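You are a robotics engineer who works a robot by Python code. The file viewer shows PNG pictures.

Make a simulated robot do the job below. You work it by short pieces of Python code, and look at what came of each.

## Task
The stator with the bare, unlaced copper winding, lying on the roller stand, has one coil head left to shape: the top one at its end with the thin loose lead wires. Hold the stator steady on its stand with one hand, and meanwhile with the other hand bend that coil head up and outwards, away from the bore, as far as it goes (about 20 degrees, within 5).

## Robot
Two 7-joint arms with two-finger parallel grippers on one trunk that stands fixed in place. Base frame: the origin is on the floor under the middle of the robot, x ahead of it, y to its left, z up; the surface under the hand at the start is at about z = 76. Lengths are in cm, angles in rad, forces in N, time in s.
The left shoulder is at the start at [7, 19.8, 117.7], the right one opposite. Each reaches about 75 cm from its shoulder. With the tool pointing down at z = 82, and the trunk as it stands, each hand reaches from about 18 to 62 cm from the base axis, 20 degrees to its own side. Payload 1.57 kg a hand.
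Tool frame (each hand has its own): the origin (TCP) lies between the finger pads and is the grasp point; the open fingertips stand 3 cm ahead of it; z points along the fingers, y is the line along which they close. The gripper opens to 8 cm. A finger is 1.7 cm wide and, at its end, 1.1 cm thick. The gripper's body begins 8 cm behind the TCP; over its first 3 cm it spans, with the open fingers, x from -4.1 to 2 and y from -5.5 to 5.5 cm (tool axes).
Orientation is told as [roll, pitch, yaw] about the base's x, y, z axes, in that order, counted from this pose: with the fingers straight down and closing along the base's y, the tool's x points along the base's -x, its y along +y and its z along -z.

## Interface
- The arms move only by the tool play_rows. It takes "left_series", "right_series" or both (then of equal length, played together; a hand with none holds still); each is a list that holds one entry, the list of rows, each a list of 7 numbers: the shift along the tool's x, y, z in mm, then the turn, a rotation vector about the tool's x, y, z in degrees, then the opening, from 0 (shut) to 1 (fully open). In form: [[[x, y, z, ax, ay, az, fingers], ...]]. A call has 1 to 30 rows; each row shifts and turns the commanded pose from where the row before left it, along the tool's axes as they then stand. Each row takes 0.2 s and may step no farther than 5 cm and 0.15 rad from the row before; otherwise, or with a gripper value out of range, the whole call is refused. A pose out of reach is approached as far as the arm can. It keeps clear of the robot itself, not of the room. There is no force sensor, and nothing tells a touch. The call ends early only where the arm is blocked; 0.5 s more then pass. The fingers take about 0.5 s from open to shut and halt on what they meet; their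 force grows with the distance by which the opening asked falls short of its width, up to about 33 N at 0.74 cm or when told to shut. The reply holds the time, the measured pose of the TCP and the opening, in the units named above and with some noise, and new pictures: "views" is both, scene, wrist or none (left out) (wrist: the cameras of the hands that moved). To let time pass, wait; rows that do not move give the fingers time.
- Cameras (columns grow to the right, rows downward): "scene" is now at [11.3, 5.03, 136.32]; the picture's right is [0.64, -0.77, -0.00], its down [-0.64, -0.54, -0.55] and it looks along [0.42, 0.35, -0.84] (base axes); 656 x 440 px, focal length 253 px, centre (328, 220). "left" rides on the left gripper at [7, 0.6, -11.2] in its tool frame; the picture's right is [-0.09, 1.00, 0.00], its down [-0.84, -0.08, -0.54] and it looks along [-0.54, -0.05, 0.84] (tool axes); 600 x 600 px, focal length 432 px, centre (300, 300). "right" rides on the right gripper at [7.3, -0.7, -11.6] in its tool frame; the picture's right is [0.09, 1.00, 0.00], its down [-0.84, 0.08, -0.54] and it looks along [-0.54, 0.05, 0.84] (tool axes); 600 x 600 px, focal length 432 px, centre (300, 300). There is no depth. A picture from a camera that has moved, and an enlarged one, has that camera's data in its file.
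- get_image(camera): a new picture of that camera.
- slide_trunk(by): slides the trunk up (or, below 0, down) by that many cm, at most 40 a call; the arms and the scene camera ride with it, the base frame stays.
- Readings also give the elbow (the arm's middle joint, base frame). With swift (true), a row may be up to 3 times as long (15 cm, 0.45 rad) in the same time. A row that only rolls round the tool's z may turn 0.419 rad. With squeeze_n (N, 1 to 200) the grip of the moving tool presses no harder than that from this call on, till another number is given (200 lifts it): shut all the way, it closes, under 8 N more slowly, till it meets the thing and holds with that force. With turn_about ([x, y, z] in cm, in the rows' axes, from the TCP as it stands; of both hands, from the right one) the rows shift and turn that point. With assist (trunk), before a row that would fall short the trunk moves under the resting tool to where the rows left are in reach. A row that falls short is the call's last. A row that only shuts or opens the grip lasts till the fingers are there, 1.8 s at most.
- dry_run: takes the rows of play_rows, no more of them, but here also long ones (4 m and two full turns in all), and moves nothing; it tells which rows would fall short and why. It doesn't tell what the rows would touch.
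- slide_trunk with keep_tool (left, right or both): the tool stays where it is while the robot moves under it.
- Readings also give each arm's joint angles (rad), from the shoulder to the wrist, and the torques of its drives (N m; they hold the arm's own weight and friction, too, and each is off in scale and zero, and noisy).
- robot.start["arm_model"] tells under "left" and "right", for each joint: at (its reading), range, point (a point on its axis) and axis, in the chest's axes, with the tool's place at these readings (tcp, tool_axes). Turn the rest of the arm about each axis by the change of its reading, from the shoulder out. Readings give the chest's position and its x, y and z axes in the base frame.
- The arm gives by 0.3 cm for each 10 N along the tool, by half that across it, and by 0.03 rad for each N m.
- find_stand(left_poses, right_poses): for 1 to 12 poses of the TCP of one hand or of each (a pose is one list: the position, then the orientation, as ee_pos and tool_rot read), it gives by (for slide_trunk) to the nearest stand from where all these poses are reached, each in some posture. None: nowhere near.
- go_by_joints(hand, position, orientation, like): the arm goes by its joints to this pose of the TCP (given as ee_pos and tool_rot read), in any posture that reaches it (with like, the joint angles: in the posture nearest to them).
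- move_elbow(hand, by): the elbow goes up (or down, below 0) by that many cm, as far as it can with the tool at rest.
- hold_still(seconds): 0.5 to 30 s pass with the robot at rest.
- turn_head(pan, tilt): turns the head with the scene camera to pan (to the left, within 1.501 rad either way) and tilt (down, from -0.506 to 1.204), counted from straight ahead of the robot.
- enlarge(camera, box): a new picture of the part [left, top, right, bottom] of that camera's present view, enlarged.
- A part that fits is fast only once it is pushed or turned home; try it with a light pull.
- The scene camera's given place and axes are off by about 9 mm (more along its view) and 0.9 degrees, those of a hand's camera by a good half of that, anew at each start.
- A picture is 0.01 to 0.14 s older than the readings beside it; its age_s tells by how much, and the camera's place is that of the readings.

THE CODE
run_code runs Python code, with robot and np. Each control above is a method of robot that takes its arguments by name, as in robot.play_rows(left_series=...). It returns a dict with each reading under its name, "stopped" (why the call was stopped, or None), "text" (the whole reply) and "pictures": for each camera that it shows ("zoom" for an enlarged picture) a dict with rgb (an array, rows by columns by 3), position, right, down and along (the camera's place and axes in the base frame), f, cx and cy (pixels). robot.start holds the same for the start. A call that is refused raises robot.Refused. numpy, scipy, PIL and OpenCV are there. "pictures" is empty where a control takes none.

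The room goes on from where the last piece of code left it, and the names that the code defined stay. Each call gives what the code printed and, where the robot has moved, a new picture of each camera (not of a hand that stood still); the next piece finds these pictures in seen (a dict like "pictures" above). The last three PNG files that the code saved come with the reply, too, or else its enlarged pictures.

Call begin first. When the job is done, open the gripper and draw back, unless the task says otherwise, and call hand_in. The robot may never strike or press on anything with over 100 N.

Request:
begin()

```text
The code runs in /workdir/runs/start0.
time_s: 0.0
left_ee_pos: [44.72, 30.36, 107.11]
left_tool_rot: [0.0, 0.002, 0.0]
left_opening: 7.97
left_joint angles: [1.312, 1.133, -0.906, 1.904, 1.606, -2.009, 0.744]
left_joint torques: [10.2, 0.81, 5.24, 0.3, -0.8, 0.03, 0.02]
left_elbow: [19.58, 41.38, 116.14]
right_ee_pos: [43.79, -9.92, 112.8]
right_tool_rot: [-0.001, 0.0, -0.002]
right_opening: 7.99
right_joint angles: [1.754, 0.595, -1.288, 1.408, -1.477, 1.972, -2.286]
right_joint torques: [15.7, 0.41, 6.73, 0.06, 1.04, -0.13, 0.1]
right_elbow: [28.39, -31.66, 122.76]
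trunk travel left (down, up): [-75.0, 19.0]
chest position: [0.35, 0.03, 117.55]
chest axes: [[1.0, -0.0002, -0.0028], [0.0002, 1.0, -0.0006], [0.0028, 0.0006, 1.0]]
head pan, tilt: [0.696, 0.991]
at 0 s; pictures: scene, right, left
```

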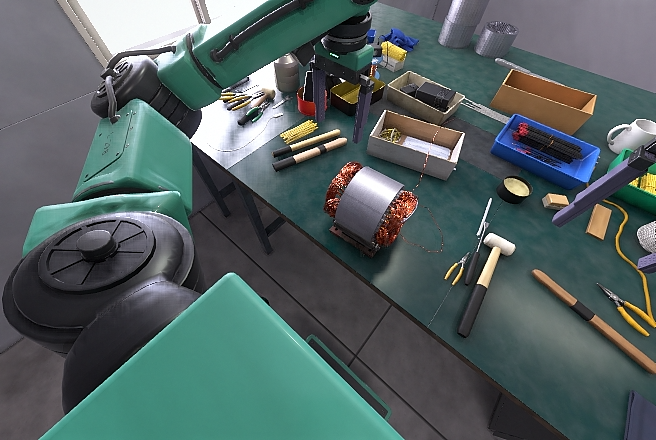

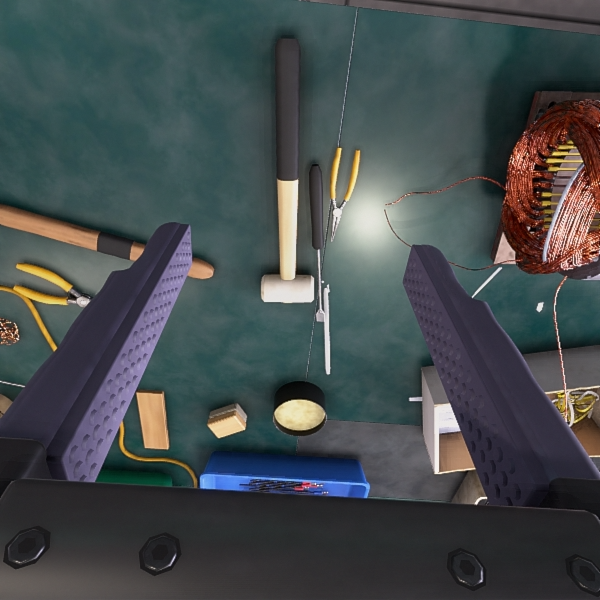

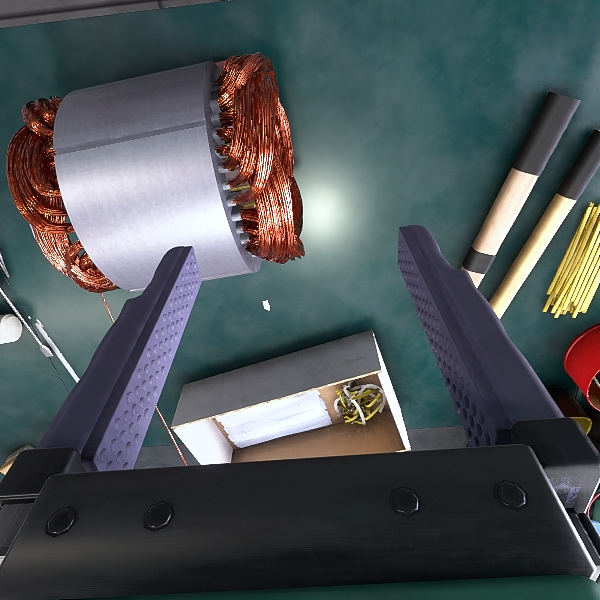

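```python
import json
print(robot.start.keys())
for k,v in robot.start['pictures'].items():
    print(k, {a:(np.round(b,3).tolist() if a!='rgb' else b.shape) for a,b in v.items()})
print(json.dumps(robot.start['arm_model'], default=lambda o: np.asarray(o).tolist()))
r=robot.enlarge(camera='scene', box=[300,140,460,280])
print(r['text'])
r=robot.enlarge(camera='right', box=[400,80,600,320])
r=robot.enlarge(camera='left', box=[0,30,320,350])
```

```text
dict_keys(['stopped', 'text', 'time_s', 'left_ee_pos', 'left_tool_rot', 'left_opening', 'left_joint angles', 'left_joint torques', 'left_elbow', 'right_ee_pos', 'right_tool_rot', 'right_opening', 'right_joint angles', 'right_joint torques', 'right_elbow', 'trunk travel left (down, up)', 'chest position', 'chest axes', 'head pan, tilt', 'pictures', 'arm_model'])
scene {'position': [11.3, 5.03, 136.32], 'right': [0.641, -0.767, -0.001], 'down': [-0.644, -0.537, -0.545], 'along': [0.418, 0.351, -0.838], 'f': 252.7, 'cx': 328.0, 'cy': 220.0, 'age_s': 0.028, 'rgb': (440, 656, 3)}
right {'position': [36.52, -10.5, 124.29], 'right': [-0.09, 0.996, -0.0], 'down': [0.838, 0.076, 0.54], 'along': [0.538, 0.049, -0.841], 'f': 431.7, 'cx': 300.0, 'cy': 300.0, 'age_s': 0.024, 'rgb': (600, 600, 3)}
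left {'position': [37.59, 31.04, 118.34], 'right': [0.09, 0.996, 0.0], 'down': [0.838, -0.076, 0.54], 'along': [0.538, -0.049, -0.841], 'f': 431.7, 'cx': 300.0, 'cy': 300.0, 'age_s': 0.027, 'rgb': (600, 600, 3)}
{"left": {"at": [1.31196, 1.1322, -0.90652, 1.90398, 1.60518, -2.00975, 0.74316], "range": [[-1.15192, 2.96706], [-0.40143, 2.56563], [-2.56563, 2.56563], [0.03491, 2.51327], [-2.86234, 2.86234], [-2.00713, 2.00713], [-3.00197, 3.00197]], "point": [[6.67, 13.28, 0.06], [6.67, 19.76, 0.06], [9.75, 26.55, -0.74], [19.29, 41.45, -1.45], [27.2, 37.94, 2.55], [43.97, 30.29, 10.87], [44.0, 30.3, 5.37]], "axis": [[0.0, -1.0, -0.0006], [0.2532, -0.0006, 0.9674], [-0.4108, -0.9054, 0.1069], [0.3406, -0.2612, -0.9032], [-0.6648, 0.6124, -0.4278], [-0.6761, -0.7368, -0.0039], [-0.005, -0.0007, 1.0]], "slides": [false, false, false, false, false, false, false], "tcp": [44.08, 30.31, -10.13], "tool_axes": [[-1.0, -0.0007, -0.005], [-0.0007, 1.0, 0.0007], [0.005, 0.0007, -1.0]]}, "right": {"at": [1.75388, 0.59463, -1.28788, 1.40778, -1.47602, 1.97205, -2.28621], "range": [[-1.15192, 2.96706], [-0.40143, 2.56563], [-2.56563, 2.56563], [0.03491, 2.51327], [-2.86234, 2.86234], [-2.00713, 2.00713], [-3.00197, 3.00197]], "point": [[6.67, -13.43, 0.04], [6.67, -19.91, 0.04], [12.77, -24.11, 1.18], [28.34, -31.7, 4.89], [35.86, -27.26, 8.74], [43.22, -10.04, 16.36], [43.24, -10.04, 10.86]], "axis": [[0.0, -1.0, -0.0006], [0.1848, 0.0006, -0.9828], [0.8141, -0.5603, 0.1527], [-0.3311, -0.2318, 0.9147], [0.6029, 0.6938, 0.394], [-0.754, 0.6569, -0.003], [0.0047, 0.0009, -1.0]], "slides": [false, false, false, false, false, false, false], "tcp": [43.32, -10.02, -4.64], "tool_axes": [[-1.0, 0.0013, -0.0047], [0.0013, 1.0, 0.0009], [0.0047, 0.0009, -1.0]]}}
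3.14 times; it has an f, cx and cy of its own
at 0 s; pictures: 002_zoom.png, 003_zoom.png, 004_zoom.png
```

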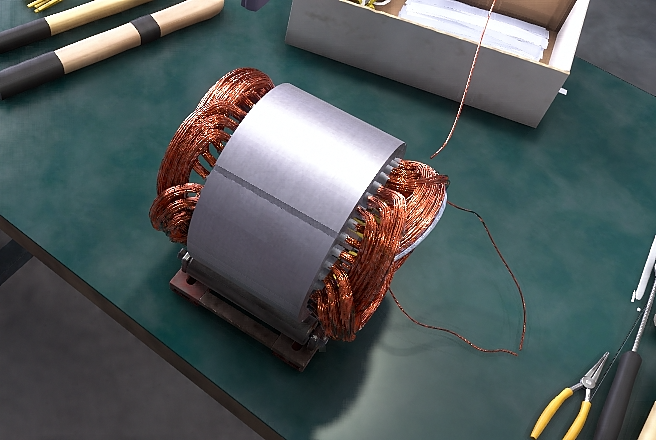

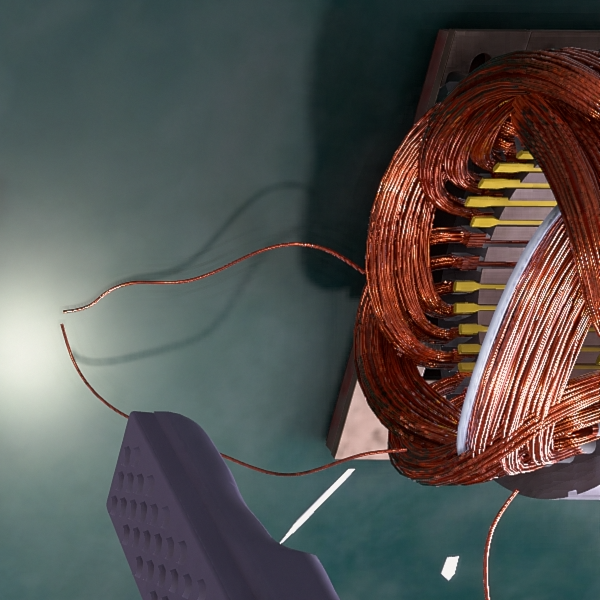

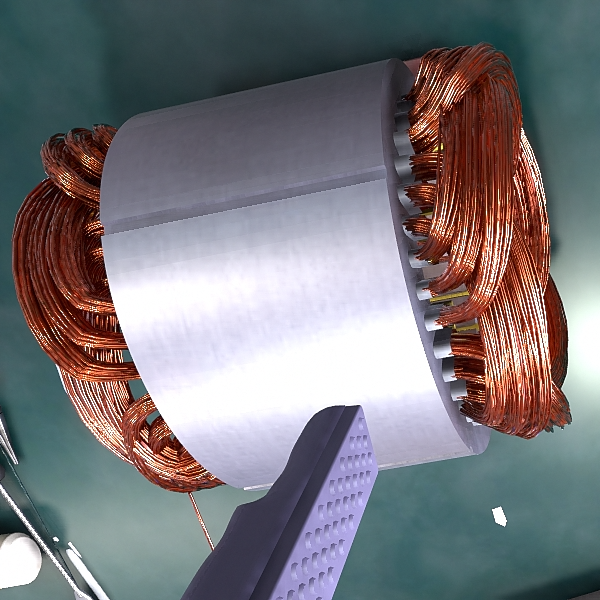

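```python
from scipy.spatial.transform import Rotation as Rot
from PIL import Image, ImageDraw
import cv2
R0=np.array([[-1,0,0],[0,1,0],[0,0,-1]],float)
def Rof(rpy): return Rot.from_euler('xyz',rpy).as_matrix()@R0
def rpyof(R): return Rot.from_matrix(R@R0.T).as_euler('xyz')
def ray(p,u,v):
    d=np.array(p['along'])+np.array(p['right'])*(u-p['cx'])/p['f']+np.array(p['down'])*(v-p['cy'])/p['f']
    return np.array(p['position'],float), d/np.linalg.norm(d)
def proj(p,X):
    X=np.atleast_2d(X)-np.array(p['position'])
    z=X@np.array(p['along'])
    return np.stack([p['cx']+p['f']*(X@np.array(p['right']))/z, p['cy']+p['f']*(X@np.array(p['down']))/z],1)
def onz(p,u,v,z):
    o,d=ray(p,u,v); return o+d*(z-o[2])/d[2]
def tri(*obs):
    A=np.zeros((3,3));b=np.zeros(3)
    rs=[ray(*o) for o in obs]
    for o,d in rs:
        M=np.eye(3)-np.outer(d,d);A+=M;b+=M@o
    X=np.linalg.solve(A,b)
    return X,[float(np.linalg.norm(np.cross(X-o,d))) for o,d in rs]
S0=robot.start['pictures']
zs=robot.enlarge(camera='scene', box=[300,140,460,280])['pictures']['zoom']
zr=robot.enlarge(camera='right', box=[400,80,600,320])['pictures']['zoom']
zl=robot.enlarge(camera='left', box=[0,30,320,350])['pictures']['zoom']
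print('groove +y end',tri((zs,217,168),(zl,385,173)))
print('groove -y end',tri((zs,337,235),(zl,103,230)))
print('lead tips',tri((zs,519,354),(zr,63,318)))
print('mallet',tri((S0['scene'],500,245),(S0['right'],288,289)))
print('box corner', tri((S0['scene'],457,167),(S0['right'],423,367)))
print(onz(zr,440,30,77),onz(zr,328,446,77))
print(onz(zs,300,371,76),onz(zs,170,283,77))
```

```text
groove +y end (array([41.7243586 , 25.29484692, 91.65245204]), [0.26416447189478265, 0.26416447189477843])
groove -y end (array([42.71622745, 15.60783407, 91.11940497]), [0.24173166180311179, 0.2417316618030921])
lead tips (array([53.95257917,  1.12853193, 74.37622232]), [0.40182714492877436, 0.4018271449287768])
mallet (array([65.33726175, -9.81718188, 75.96741414]), [0.6071768857466487, 0.6071768857466465])
box corner (array([72.44486299,  9.18416473, 84.12032007]), [1.699075195173972, 1.6990751951739558])
[40.17455446 13.3874845  77.        ] [58.61931433 15.04235556 77.        ]
[39.48528002 14.13755571 76.        ] [38.64893369 27.38832461 77.        ]
at 0 s; pictures: 005_zoom.png, 006_zoom.png, 007_zoom.png
```

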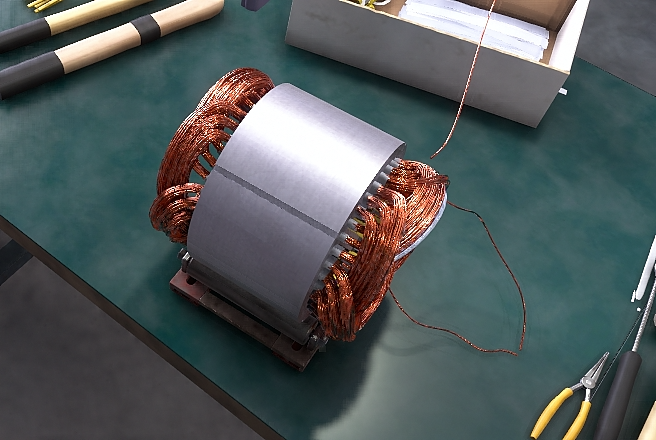

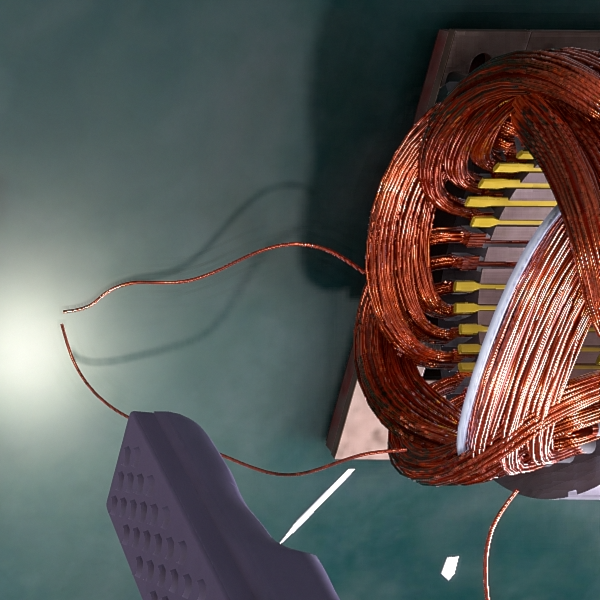

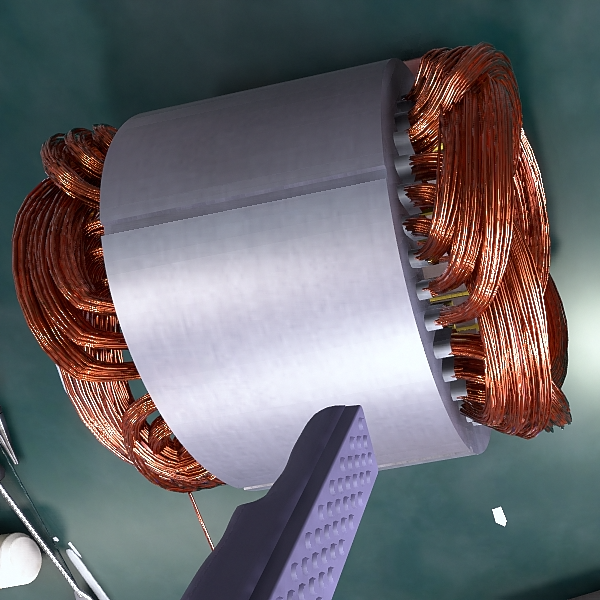

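```python
state={}
def upd(r):
    for k,v in r.items():
        if k not in('pictures','text'): state[k]=v
    return r
upd(robot.start)
def pose(h): return np.array(state[h+'_ee_pos'],float), Rof(state[h+'_tool_rot'])
grip={'left':1.0,'right':1.0}
def rows_to(p0,Ra,p1,Rb,g,step=2.5,astep=0.1,n=None):
    rv=Rot.from_matrix(Ra.T@Rb).as_rotvec()
    if n is None: n=int(max(1,np.ceil(np.linalg.norm(p1-p0)/step),np.ceil(np.linalg.norm(rv)/astep)))
    rows=[];R=Ra.copy()
    for i in range(n):
        d=R.T@(p1-p0)/n*10
        rows.append([*map(float,d),*map(float,np.degrees(rv/n)),float(g)])
        R=R@Rot.from_rotvec(rv/n).as_matrix()
    return rows
def show(h):
    print(h,state[h+'_ee_pos'],state[h+'_tool_rot'],'open',state[h+'_opening'],'elbow',state[h+'_elbow'],'\n  q',state[h+'_joint angles'],'\n  tq',state[h+'_joint torques'])
def goto(h,p,R=None,g=None,step=2.5,astep=0.1,dry=False,views='none',**kw):
    p0,Ra=pose(h)
    if R is None: R=Ra
    if g is None: g=grip[h]
    rows=rows_to(p0,Ra,np.array(p,float),R,g,step,astep)
    if dry:
        r=robot.dry_run(**{h+'_series':[rows_to(p0,Ra,np.array(p,float),R,g,n=min(30,len(rows)))]});print(r['text']);return r
    grip[h]=g
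    for i in range(0,len(rows),30):
        r=upd(robot.play_rows(**{h+'_series':[rows[i:i+30]]},views=views,**kw))
        if r['stopped']: print('STOP',r['stopped']);break
    show(h)
    return r
goto('right',[47,-6,96],Rof([1.25,0,0]),dry=True)
print(robot.find_stand(right_poses=[[47,-6,96,1.25,0,0],[48,12,88,1.57,0,0.1],[48,12,92,1.3,0,0.1]])['text'])
```

```text
right hand would fall short: row 13 (row 13: joint 7 at its end (1 is at the shoulder); short by 0.4 cm and 0.035 rad; another posture of the arm reaches the last pose; with assist the robot looks for a place from which the rows are in reach)
by: -20.0
at 0 s; pictures: scene
```

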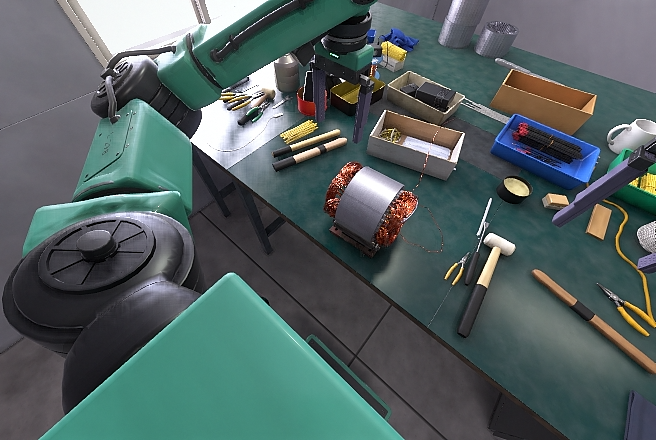

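```python
from scipy.optimize import least_squares
AM=robot.start['arm_model']
def fk(h,q,chest=None,pts=False):
    m=AM[h];R=np.eye(3);t=np.zeros(3);P=[]
    for i in range(7):
        a=np.array(m['axis'][i],float);a/=np.linalg.norm(a);p=np.array(m['point'][i],float)
        P.append(R@p+t)
        Ri=Rot.from_rotvec(a*(q[i]-m['at'][i])).as_matrix()
        t=t+R@(p-Ri@p);R=R@Ri
    C=np.array(state['chest axes']).T
    c=np.array(state['chest position'],float) if chest is None else np.array(chest,float)
    tcp=C@(R@np.array(m['tcp'])+t)+c
    Rt=C@R@np.array(m['tool_axes']).T
    if pts: return tcp,Rt,[C@p+c for p in P]
    return tcp,Rt
def ik(h,p,R,q0,chest=None,w=0.02):
    rg=np.array(AM[h]['range'])
    def f(q):
        t,Rt=fk(h,q,chest)
        return np.r_[t-p,20*Rot.from_matrix(Rt@R.T).as_rotvec(),w*(q-q0)]
    s=least_squares(f,np.clip(q0,rg[:,0]+.02,rg[:,1]-.02),bounds=(rg[:,0]+.01,rg[:,1]-.01))
    return s.x,np.linalg.norm(s.fun[:6])
print(fk('right',state['right_joint angles']))
rng=np.random.default_rng(0)
def sols(h,p,R,dz=0,n=12):
    rg=np.array(AM[h]['range']);out=[]
    ch=np.array(state['chest position'])+[0,0,dz]
    for i in range(n):
        q0=rng.uniform(rg[:,0],rg[:,1])*0.7+0.3*rg.mean(1)
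        q,e=ik(h,np.array(p,float),R,q0,ch)
        if e<0.1:
            _,_,P=fk(h,q,ch,True)
            out.append((np.round(q,2).tolist(),np.round(P[3]).tolist(),round(float(np.min(np.minimum(q-rg[:,0],rg[:,1]-q))),2)))
    return out
for dz in (0,-10):
  print(dz)
  for s in sols('right',[48,12,89],Rof([1.4,0,0.1]),dz): print(s)
```

```text
(array([ 43.67157591, -10.02327468, 112.79040413]), array([[-1.00000955e+00,  2.27693780e-03,  2.71660041e-03],
       [ 2.27005868e-03,  9.99998797e-01, -3.59301634e-04],
       [-2.71846016e-03, -3.58669121e-04, -1.00001180e+00]]))
0
([1.42, 0.14, -2.51, 1.1, 0.93, 0.99, 2.13], [31.0, -22.0, 112.0], 0.05)
([1.34, 0.15, -2.01, 0.82, -2.85, -0.99, -0.48], [31.0, -21.0, 111.0], 0.01)
([0.55, -0.04, -0.4, 1.16, 1.54, -1.32, 0.16], [22.0, -18.0, 98.0], 0.36)
([0.64, 0.11, -0.64, 1.15, 1.8, -1.17, 0.14], [24.0, -21.0, 99.0], 0.51)
-10
([0.55, -0.04, -0.35, 1.49, 1.45, -1.38, 0.5], [22.0, -18.0, 88.0], 0.36)
([0.53, -0.11, -0.28, 1.49, 1.37, -1.45, 0.49], [22.0, -16.0, 88.0], 0.29)
([0.52, -0.16, -0.24, 1.49, 1.32, -1.49, 0.48], [22.0, -15.0, 88.0], 0.24)
([1.51, 0.4, -2.16, 1.37, 0.5, 0.78, 2.43], [31.0, -27.0, 104.0], 0.41)
([0.51, -0.18, -0.22, 1.49, 1.3, -1.51, 0.47], [21.0, -15.0, 88.0], 0.23)
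at 0 s; pictures: none, as the robot has not moved
```

```python
def Rtool(z,x):
    z=np.array(z,float);z/=np.linalg.norm(z);x=np.array(x,float);x-=z*(x@z);x/=np.linalg.norm(x)
    return np.stack([x,np.cross(z,x),z],1)
def Rcam(h,look,right_hint):
    pass
for name,p,R in [('view',[48,-2,92],Rtool([0.5,0.84,-0.2],[1,0,0])),('grip',[48,12,89],Rtool([-0.1,1,-0.1],[1,0,0])),('grip up',[48,12,91],Rtool([-0.1,1,-0.45],[1,0,0]))]:
  for dz in (0,-10):
    print(name,dz)
    for s in sols('right',p,R,dz,14): print('  ',s)
```

```text
view 0
   ([1.56, 0.84, -2.23, 1.65, -2.05, -0.49, 1.78], [25.0, -37.0, 116.0], 0.33)
   ([0.07, 0.5, -0.42, 1.63, -1.32, 0.64, 0.02], [11.0, -31.0, 95.0], 0.88)
   ([-0.02, 0.15, -0.09, 1.63, -1.69, 0.96, 0.05], [9.0, -23.0, 93.0], 0.55)
   ([0.05, 0.45, -0.37, 1.63, -1.38, 0.69, 0.04], [11.0, -30.0, 95.0], 0.85)
   ([1.35, 0.93, -1.91, 1.7, -2.39, -0.34, 1.99], [23.0, -38.0, 113.0], 0.47)
   ([0.37, 0.86, -1.02, 1.76, -0.42, 0.24, -0.54], [15.0, -37.0, 101.0], 0.76)
   ([0.43, 0.89, -1.11, 1.81, -0.19, 0.19, -0.73], [15.0, -38.0, 102.0], 0.71)
   ([0.14, 0.71, -0.58, 2.06, 1.37, -0.44, -2.4], [12.0, -35.0, 98.0], 0.46)
   ([1.08, 1.02, -1.68, 2.06, 1.74, 0.16, -2.33], [20.0, -40.0, 110.0], 0.46)
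   ([0.34, 0.83, -0.96, 1.73, -0.54, 0.27, -0.44], [15.0, -37.0, 101.0], 0.78)
view -10
   ([0.68, 1.08, -1.1, 2.24, 0.85, -0.17, -1.49], [17.0, -41.0, 97.0], 0.28)
   ([0.37, 0.93, -0.71, 2.26, 1.1, -0.4, -1.84], [15.0, -39.0, 93.0], 0.25)
   ([0.66, 1.03, -1.09, 1.93, -0.74, 0.21, 0.07], [17.0, -40.0, 97.0], 0.58)
   ([0.67, 1.04, -1.12, 1.94, -0.7, 0.2, 0.03], [17.0, -40.0, 97.0], 0.58)
   ([0.84, 1.1, -1.35, 2.08, -0.02, 0.04, -0.61], [18.0, -41.0, 99.0], 0.44)
   ([0.83, 1.11, -1.32, 2.17, 0.43, -0.04, -1.05], [17.0, -41.0, 99.0], 0.34)
   ([0.17, 0.52, -0.28, 1.86, -1.61, 0.79, 0.51], [13.0, -32.0, 86.0], 0.66)
   ([1.81, 1.02, -2.1, 1.93, -2.39, -0.21, 2.24], [22.0, -40.0, 110.0], 0.46)
   ([0.42, 0.9, -0.74, 1.87, -1.18, 0.4, 0.39], [16.0, -38.0, 93.0], 0.64)
   ([0.65, 1.03, -1.08, 1.93, -0.76, 0.21, 0.08], [17.0, -40.0, 96.0], 0.59)
   ([0.38, 0.86, -0.67, 1.87, -1.24, 0.45, 0.42], [16.0, -38.0, 92.0], 0.64)
   ([0.84, 1.11, -1.34, 2.15, 0.32, -0.02, -0.94], [18.0, -41.0, 99.0], 0.37)
grip 0
   ([0.93, 0.24, -1.18, 0.96, 2.52, -1.0, 2.99], [28.0, -23.0, 104.0], 0.01)
   ([1.01, 0.24, -1.32, 0.92, 2.69, -0.99, 2.92], [28.0, -23.0, 105.0], 0.08)
   ([0.87, 0.19, -1.47, 0.73, -0.27, 1.06, -0.54], [26.0, -22.0, 102.0], 0.59)
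   ([0.93, 0.24, -1.18, 0.96, 2.52, -1.0, 2.99], [28.0, -23.0, 104.0], 0.01)
   ([0.68, 0.02, -0.78, 0.59, -1.02, 1.24, -0.39], [24.0, -19.0, 99.0], 0.42)
   ([0.76, 0.11, -1.11, 0.65, -0.66, 1.15, -0.44], [25.0, -20.0, 100.0], 0.51)
   ([0.67, 0.0, -0.71, 0.58, -1.09, 1.26, -0.38], [24.0, -18.0, 99.0], 0.41)
   ([0.76, 0.11, -1.11, 0.65, -0.66, 1.15, -0.44], [25.0, -20.0, 100.0], 0.51)
grip -10
   ([1.78, 0.05, -2.56, 1.02, -2.11, -1.13, 2.51], [32.0, -20.0, 111.0], 0.01)
   ([0.93, 0.36, -1.3, 1.11, -0.5, 0.93, -0.21], [27.0, -26.0, 94.0], 0.76)
   ([0.71, 0.17, -0.78, 1.02, -1.06, 1.14, -0.03], [25.0, -22.0, 90.0], 0.57)
   ([0.89, 0.33, -1.21, 1.09, -0.59, 0.96, -0.17], [27.0, -26.0, 93.0], 0.73)
   ([0.66, 0.19, -0.6, 1.45, 1.81, -1.14, -2.71], [24.0, -23.0, 89.0], 0.29)
   ([0.83, 0.29, -1.09, 1.07, -0.73, 1.01, -0.12], [26.0, -25.0, 92.0], 0.7)
   ([0.9, 0.34, -1.23, 1.09, -0.58, 0.95, -0.18], [27.0, -26.0, 93.0], 0.74)
   ([1.2, 0.43, -1.77, 1.23, 0.06, 0.82, -0.49], [29.0, -28.0, 99.0], 0.8)
   ([1.27, 0.43, -1.86, 1.26, 0.18, 0.81, -0.56], [30.0, -28.0, 100.0], 0.7)
   ([0.88, 0.33, -1.19, 1.09, -0.61, 0.97, -0.16], [27.0, -25.0, 93.0], 0.73)
   ([0.81, 0.27, -1.04, 1.06, -0.79, 1.03, -0.1], [26.0, -24.0, 92.0], 0.68)
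grip up 0
   ([1.21, 0.35, -1.83, 1.09, -0.26, 0.76, -0.24], [30.0, -26.0, 108.0], 0.74)
   ([0.63, -0.0, -0.45, 0.93, -1.74, 1.31, 0.09], [24.0, -19.0, 99.0], 0.4)
   ([0.7, 0.19, -0.77, 1.4, 1.57, -1.14, -2.59], [25.0, -23.0, 100.0], 0.41)
   ([1.72, 0.01, -2.48, 1.01, -2.47, -0.87, 2.71], [32.0, -18.0, 119.0], 0.09)
   ([0.9, 0.27, -1.22, 0.97, -0.96, 0.97, 0.02], [27.0, -24.0, 103.0], 0.68)
   ([0.85, 0.3, -1.0, 1.39, 1.79, -0.98, -2.61], [26.0, -25.0, 102.0], 0.39)
   ([0.99, 0.31, -1.41, 1.0, -0.75, 0.89, -0.04], [28.0, -25.0, 104.0], 0.72)
   ([0.98, 0.31, -1.38, 0.99, -0.78, 0.91, -0.03], [28.0, -25.0, 104.0], 0.71)
   ([0.61, -0.03, -0.4, 0.93, -1.79, 1.34, 0.09], [23.0, -18.0, 99.0], 0.37)
   ([0.88, 0.32, -1.04, 1.39, 1.83, -0.95, -2.62], [27.0, -25.0, 103.0], 0.38)
grip up -10
   ([1.1, 0.38, -1.27, 1.18, -0.92, 0.96, 0.28], [29.0, -27.0, 97.0], 0.78)
   ([1.0, 0.38, -0.98, 1.59, 1.8, -1.01, -2.35], [28.0, -27.0, 96.0], 0.65)
   ([0.78, 0.19, -0.68, 1.6, 1.51, -1.26, -2.32], [26.0, -23.0, 91.0], 0.59)
   ([1.33, 0.44, -1.66, 1.25, -0.5, 0.8, 0.1], [30.0, -28.0, 102.0], 0.84)
   ([0.92, 0.27, -0.92, 1.15, -1.27, 1.13, 0.36], [28.0, -24.0, 94.0], 0.67)
   ([1.71, 0.39, -2.22, 1.42, 0.27, 0.67, -0.34], [31.0, -27.0, 109.0], 0.34)
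   ([1.01, 0.33, -1.1, 1.16, -1.09, 1.04, 0.33], [28.0, -26.0, 96.0], 0.73)
   ([1.63, 0.42, -2.11, 1.38, 0.1, 0.68, -0.24], [31.0, -28.0, 108.0], 0.45)
at 0 s; pictures: none, as the robot has not moved
```

```python
p,R=pose('right')
R1=R@Rot.from_rotvec([0,0,np.radians(140)]).as_matrix()
goto('right',[44,-12,110],R1,astep=0.14)
Rv=Rtool([0.42,0.8,-0.42],[1,0,0])
goto('right',[46,-5,97],Rv,dry=True)
```

```text
right [44.11, -11.82, 109.96] [-0.003, -0.001, -2.447] open 7.99 elbow [26.24, -34.25, 125.09] 
  q [1.943, 0.714, -1.642, 1.492, -1.3, 1.761, 0.099] 
  tq [16.14, 0.25, 7.51, -1.03, 1.27, -0.11, 0.18]
every row is in reach
at 5 s; pictures: scene, right
```

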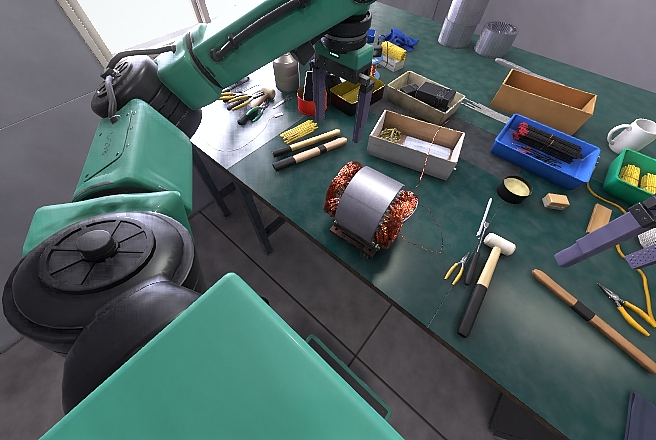

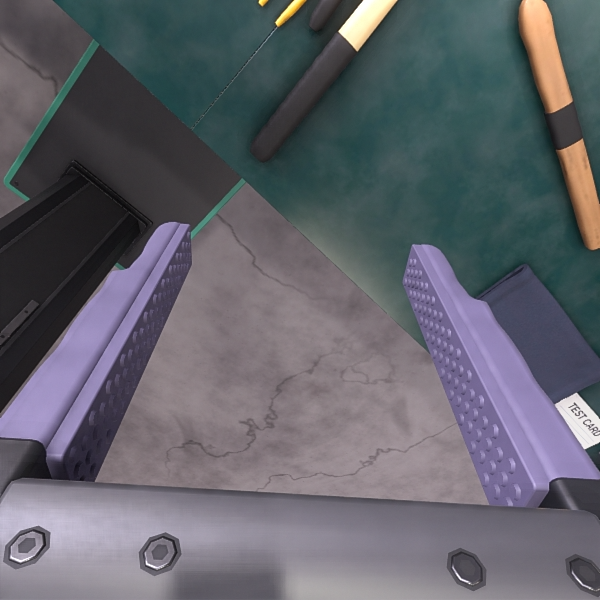

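```python
goto('right',[46,-5,97],Rv)
V1=robot.get_image(camera='right')['pictures']['right']
print(proj(V1,[48,13,87]))
```

```text
right [45.92, -5.28, 96.89] [-1.128, 0.198, 2.751] open 7.99 elbow [16.6, -42.28, 111.32] 
  q [0.969, 1.204, -1.459, 1.946, -0.773, 0.286, 0.065] 
  tq [10.71, 2.58, 7.31, 3.36, 0.66, -0.4, 0.11]
[[298.13766169 233.82974886]]
at 8 s; pictures: scene, right
```

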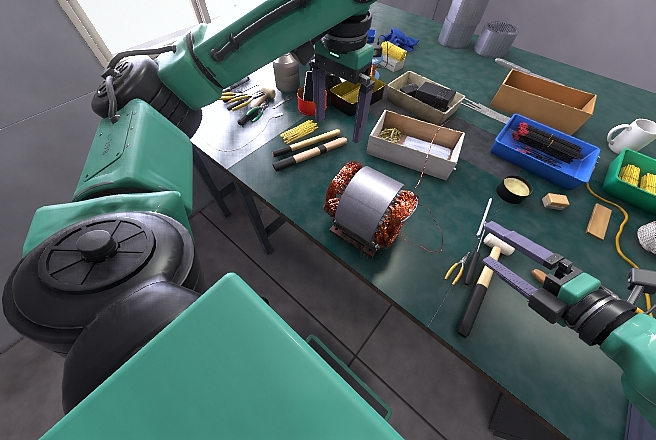

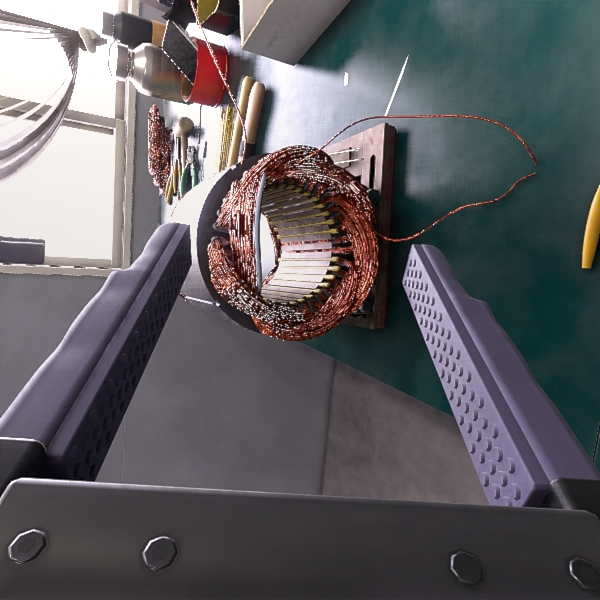

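```python
def zoom(cam,box): return robot.enlarge(camera=cam,box=[int(b) for b in box])['pictures']['zoom']
def rotcw(p):
    # picture turned clockwise by 90 deg, with camera data
    q=dict(p);H,W=p['rgb'].shape[:2]
    q['rgb']=np.ascontiguousarray(np.rot90(p['rgb'],-1))
    q['right']=(-np.array(p['down'])).tolist();q['down']=list(p['right'])
    q['cx']=H-p['cy'];q['cy']=p['cx'];return q
def scale(p,s):
    q=dict(p);q['rgb']=cv2.resize(p['rgb'],None,fx=s,fy=s,interpolation=cv2.INTER_CUBIC)
    q['f']=p['f']*s;q['cx']=p['cx']*s;q['cy']=p['cy']*s;return q
def save(p,n): Image.fromarray(p['rgb']).save(n)
Z1=scale(rotcw(zoom('right',[160,120,400,360])),1.5);save(Z1,'z1.png')
Z1b=scale(rotcw(zoom('right',[180,160,320,300])),1.5);save(Z1b,'z1b.png')
```

```text
at 8 s; pictures: z1.png, z1b.png
```

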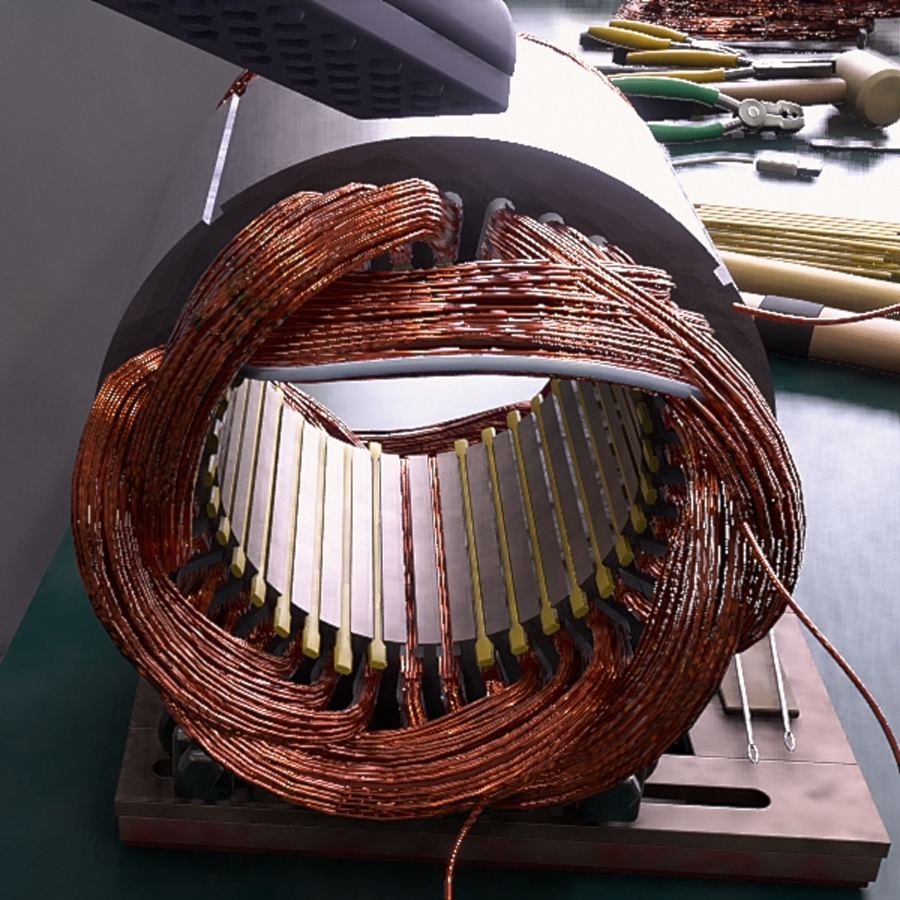

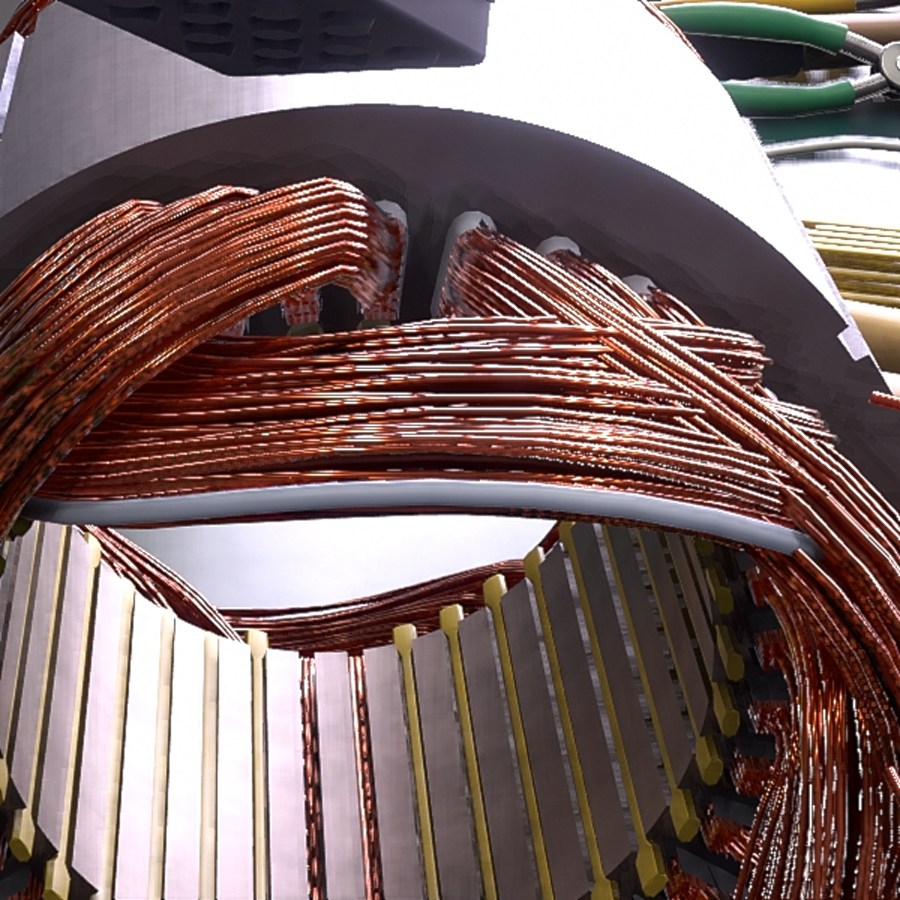

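```python
Rv2=Rtool([0.42,0.88,-0.1],[1,0,0])
goto('right',[47,-1,89.5],Rv2)
V2=robot.get_image(camera='right')['pictures']['right']
c=proj(V2,[48,14,86])[0];print(c)
Z2=scale(rotcw(zoom('right',[c[0]-150,c[1]-150,c[0]+150,c[1]+150])),1.5);save(Z2,'z2.png')
p,R=pose('left')
goto('left',[41,14,106],R,dry=True)
```

```text
right [46.91, -1.12, 89.52] [-1.468, 0.047, 2.707] open 7.99 elbow [14.37, -35.42, 98.94] 
  q [0.286, 0.745, -0.963, 1.607, -0.342, 0.463, -0.672] 
  tq [9.72, 1.9, 5.16, 6.07, -0.04, 0.19, 0.08]
[317.96112154 254.93988219]
every row is in reach
at 10 s; pictures: scene, right, z2.png
```

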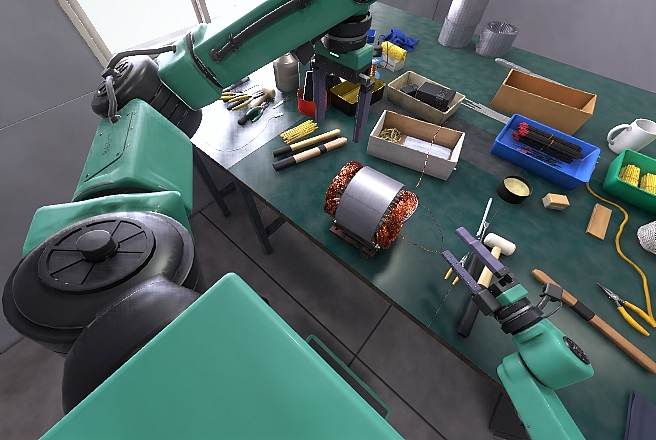

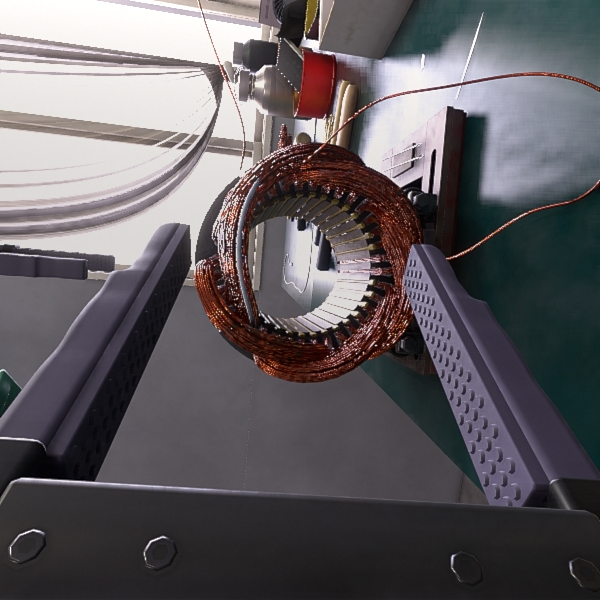

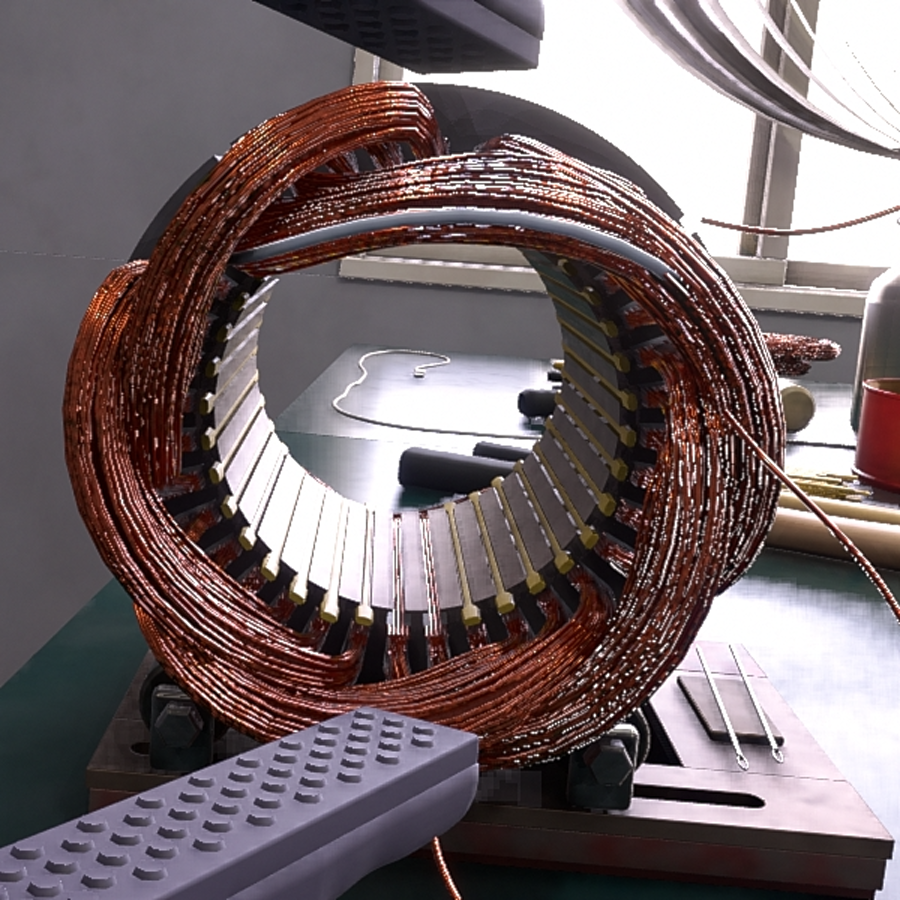

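```python
print('wire end',tri((Z1,734,308),(Z2,703,221)))
print('sleeve right end',tri((Z1,696,392),(Z2,678,280)))
print('plate corner R',tri((Z1,890,845),(Z2,893,838)))
print('plate corner L',tri((Z1,115,802),(Z2,88,772)))
print('wedge a',tri((Z1,378,661),(Z2,365,617)))
print('wedge b',tri((Z1,486,659),(Z2,472,618)))
print('groove',tri((Z1,207,220),(Z2,218,158)))
p,R=pose('left')
goto('left',[47,13,104],R)
L1=robot.get_image(camera='left')['pictures']['left']
c=proj(L1,[48,15,90])[0];print(c)
ZL1=scale(zoom('left',[c[0]-170,c[1]-170,c[0]+170,c[1]+170]),1.5);save(ZL1,'zl1.png')
```

```text
wire end (array([52.90840458, 14.52288841, 91.45076503]), [0.12387336948418406, 0.1238733694841856])
sleeve right end (array([52.2704135 , 13.04302429, 90.23012675]), [0.17524178250376718, 0.17524178250378758])
plate corner R (array([58.75419051, 15.07846934, 77.73459578]), [0.10462061772245008, 0.10462061772243447])
plate corner L (array([39.83146335, 14.22518869, 77.22620476]), [0.10470538440324735, 0.1047053844032509])
wedge a (array([46.21081995, 15.32794486, 81.53826188]), [0.11387045017361332, 0.1138704501736127])
wedge b (array([48.76025775, 15.55439154, 81.7281321 ]), [0.1045572254662043, 0.10455722546621897])
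groove (array([41.93622955, 15.87900457, 92.17036792]), [0.10057569188424036, 0.10057569188423886])
left [46.75, 12.99, 104.2] [0.0, 0.003, 0.0] open 7.97 elbow [27.52, 34.47, 117.69] 
  q [1.518, 0.724, -1.271, 1.869, 1.611, -1.836, 1.145] 
  tq [12.23, 0.06, 6.19, -0.09, -0.78, -0.02, 0.05]
[336.8479199  183.77679113]
at 12 s; pictures: scene, left, zl1.png
```

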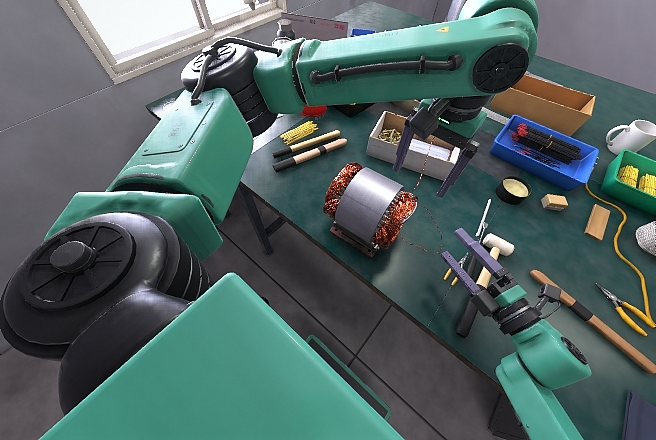

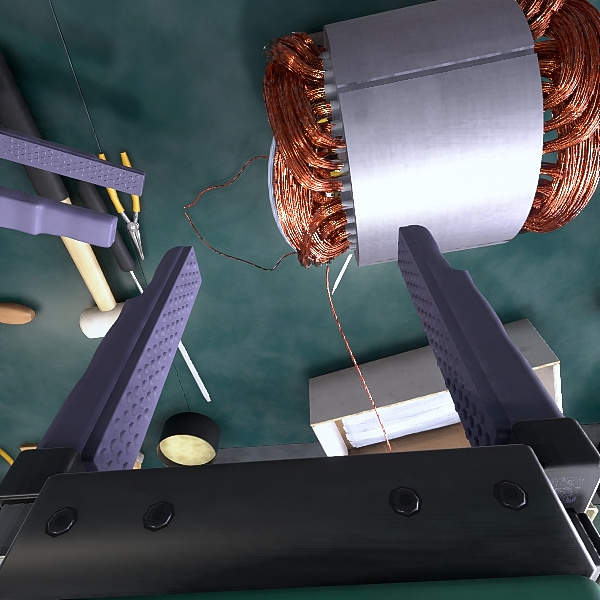

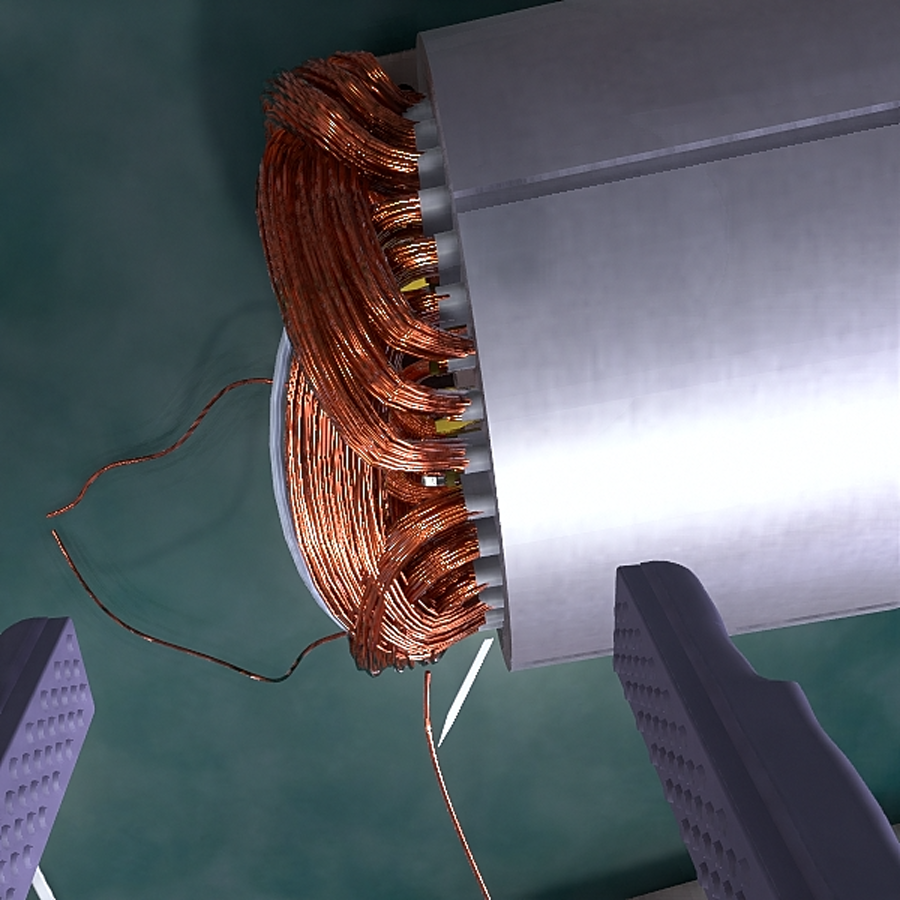

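```python
def frame(yaw):
    a=np.array([-np.sin(yaw),np.cos(yaw),0]);u=np.array([np.cos(yaw),np.sin(yaw),0]);return u,a,np.array([0,0,1.])
def circ(c,yaw,R,off=0,n=720):
    u,a,w=frame(yaw);t=np.linspace(0,2*np.pi,n)
    return c+a*off+R*(np.cos(t)[:,None]*u+np.sin(t)[:,None]*w)
def dpoly(P,q):
    A=P[:-1];B=P[1:];d=B-A;t=np.clip(((q-A)*d).sum(1)/np.maximum((d*d).sum(1),1e-9),0,1)
    return np.min(np.linalg.norm(A+d*t[:,None]-q,axis=1))
obs=[(Z1,0,[(103,375),(207,222),(300,163),(440,137),(560,158),(650,205),(725,280),(775,410)]),
(Z2,0,[(130,258),(218,156),(440,84),(550,108),(680,210)]),
(ZL1,0,[(420,35),(440,130),(455,195),(480,350),(500,530),(512,668)]),
(L1,1,[(517,0),(535,50),(544,130),(538,195),(522,232)]),
(zl,1,[(385,60),(382,120),(387,180),(405,290),(440,390),(475,455)]),
(zl,0,[(135,115),(102,180),(103,232),(130,350),(190,455),(240,488)])]
def res(x):
    out=[]
    for p,e,pts in obs:
        P=proj(p,circ(x[:3],x[3],x[4],e*x[5]))
        dist=np.linalg.norm(x[:3]-np.array(p['position']))
        out+=[dpoly(P,np.array(q))/p['f']*dist for q in pts]
    return np.array(out)
s=least_squares(res,[47.5,16,86.3,0.07,8,10]);print(s.x,np.round(s.fun,2))
SC=s.x[:3];YAW=s.x[3];RC=s.x[4];LC=s.x[5]
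U,A,W=frame(YAW)
def loc(X): X=np.array(X)-SC;return np.array([X@U,X@A,X@W]).T
def glob(u,a,w): return SC+u*U+a*A+w*W
# sleeve: curve in Z2 and Z1, ZL1
sl2=[(240,258),(300,240),(380,220),(460,214),(540,222),(610,243),(675,278)]
sl1=np.array([(245,373),(320,372),(400,366),(480,364),(560,367),(630,377),(696,392)],float)
sl3=np.array([(288,335),(279,390),(277,440),(284,500),(300,560),(325,605),(347,630)],float)
for q in sl2:
    o,d=ray(Z2,*q);ts=np.linspace(18,35,400);X=o+ts[:,None]*d
    e1=[dpoly(sl1,x) for x in proj(Z1,X)];e3=[dpoly(sl3,x) for x in proj(ZL1,X)]
    print(q,np.round(loc(X[np.argmin(e1)]),2),round(min(e1),1),np.round(loc(X[np.argmin(e3)]),2),round(min(e3),1))
```

```text
[4.72383405e+01 1.62385060e+01 8.63399936e+01 5.82310615e-02
 7.50444204e+00 8.99826747e+00] [0.58 0.43 0.45 0.32 0.18 0.05 0.05 0.1  0.47 0.38 0.35 0.34 0.21 0.88
 0.35 0.05 0.26 0.19 0.26 0.49 0.79 0.56 0.25 0.21 0.1  0.38 0.47 0.51
 0.85 0.15 0.33 0.13 0.19 0.2  0.18 0.1 ]
(240, 258) [-4.13 -3.19  3.72] 0.2 [-3.92 -4.71  3.81] 79.3
(300, 240) [-2.78 -4.08  4.22] 0.0 [-2.75 -4.46  4.24] 13.9
(380, 220) [-1.15 -4.77  4.75] 0.0 [-1.15 -4.86  4.75] 0.2
(460, 214) [ 0.41 -5.02  4.97] 0.2 [ 0.41 -5.06  4.97] 0.6
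(540, 222) [ 1.98 -4.9   4.92] 0.0 [ 1.97 -4.98  4.92] 0.7
(610, 243) [ 3.41 -4.56  4.59] 0.2 [ 3.4  -4.68  4.59] 0.2
(675, 278) [ 4.93 -3.58  3.94] 15.3 [ 4.79 -4.33  3.98] 8.6
at 12 s; pictures: none, as the robot has not moved
```

```python
def overlay(p,curves,name,pts=()):
    im=Image.fromarray(p['rgb']).copy();d=ImageDraw.Draw(im)
    for C in curves:
        P=proj(p,C);d.line([tuple(x) for x in P],fill=(0,255,0),width=1)
    for X in pts:
        x,y=proj(p,X)[0];d.ellipse([x-3,y-3,x+3,y+3],outline=(255,255,0))
    im.save(name)
cs=[circ(SC,YAW,RC),circ(SC,YAW,RC,LC)]
def tips(h):
    p,R=pose(h);o=state[h+'_opening']/2
    return [p+R@np.array([sx*0.85,sy*o,3]) for sx in(-1,1) for sy in (-1,1)]
overlay(Z1,cs,'o1.png');overlay(Z2,cs,'o2.png',tips('right'));overlay(ZL1,cs,'o3.png',tips('left'))
```

```text
at 12 s; pictures: o1.png, o2.png, o3.png
```

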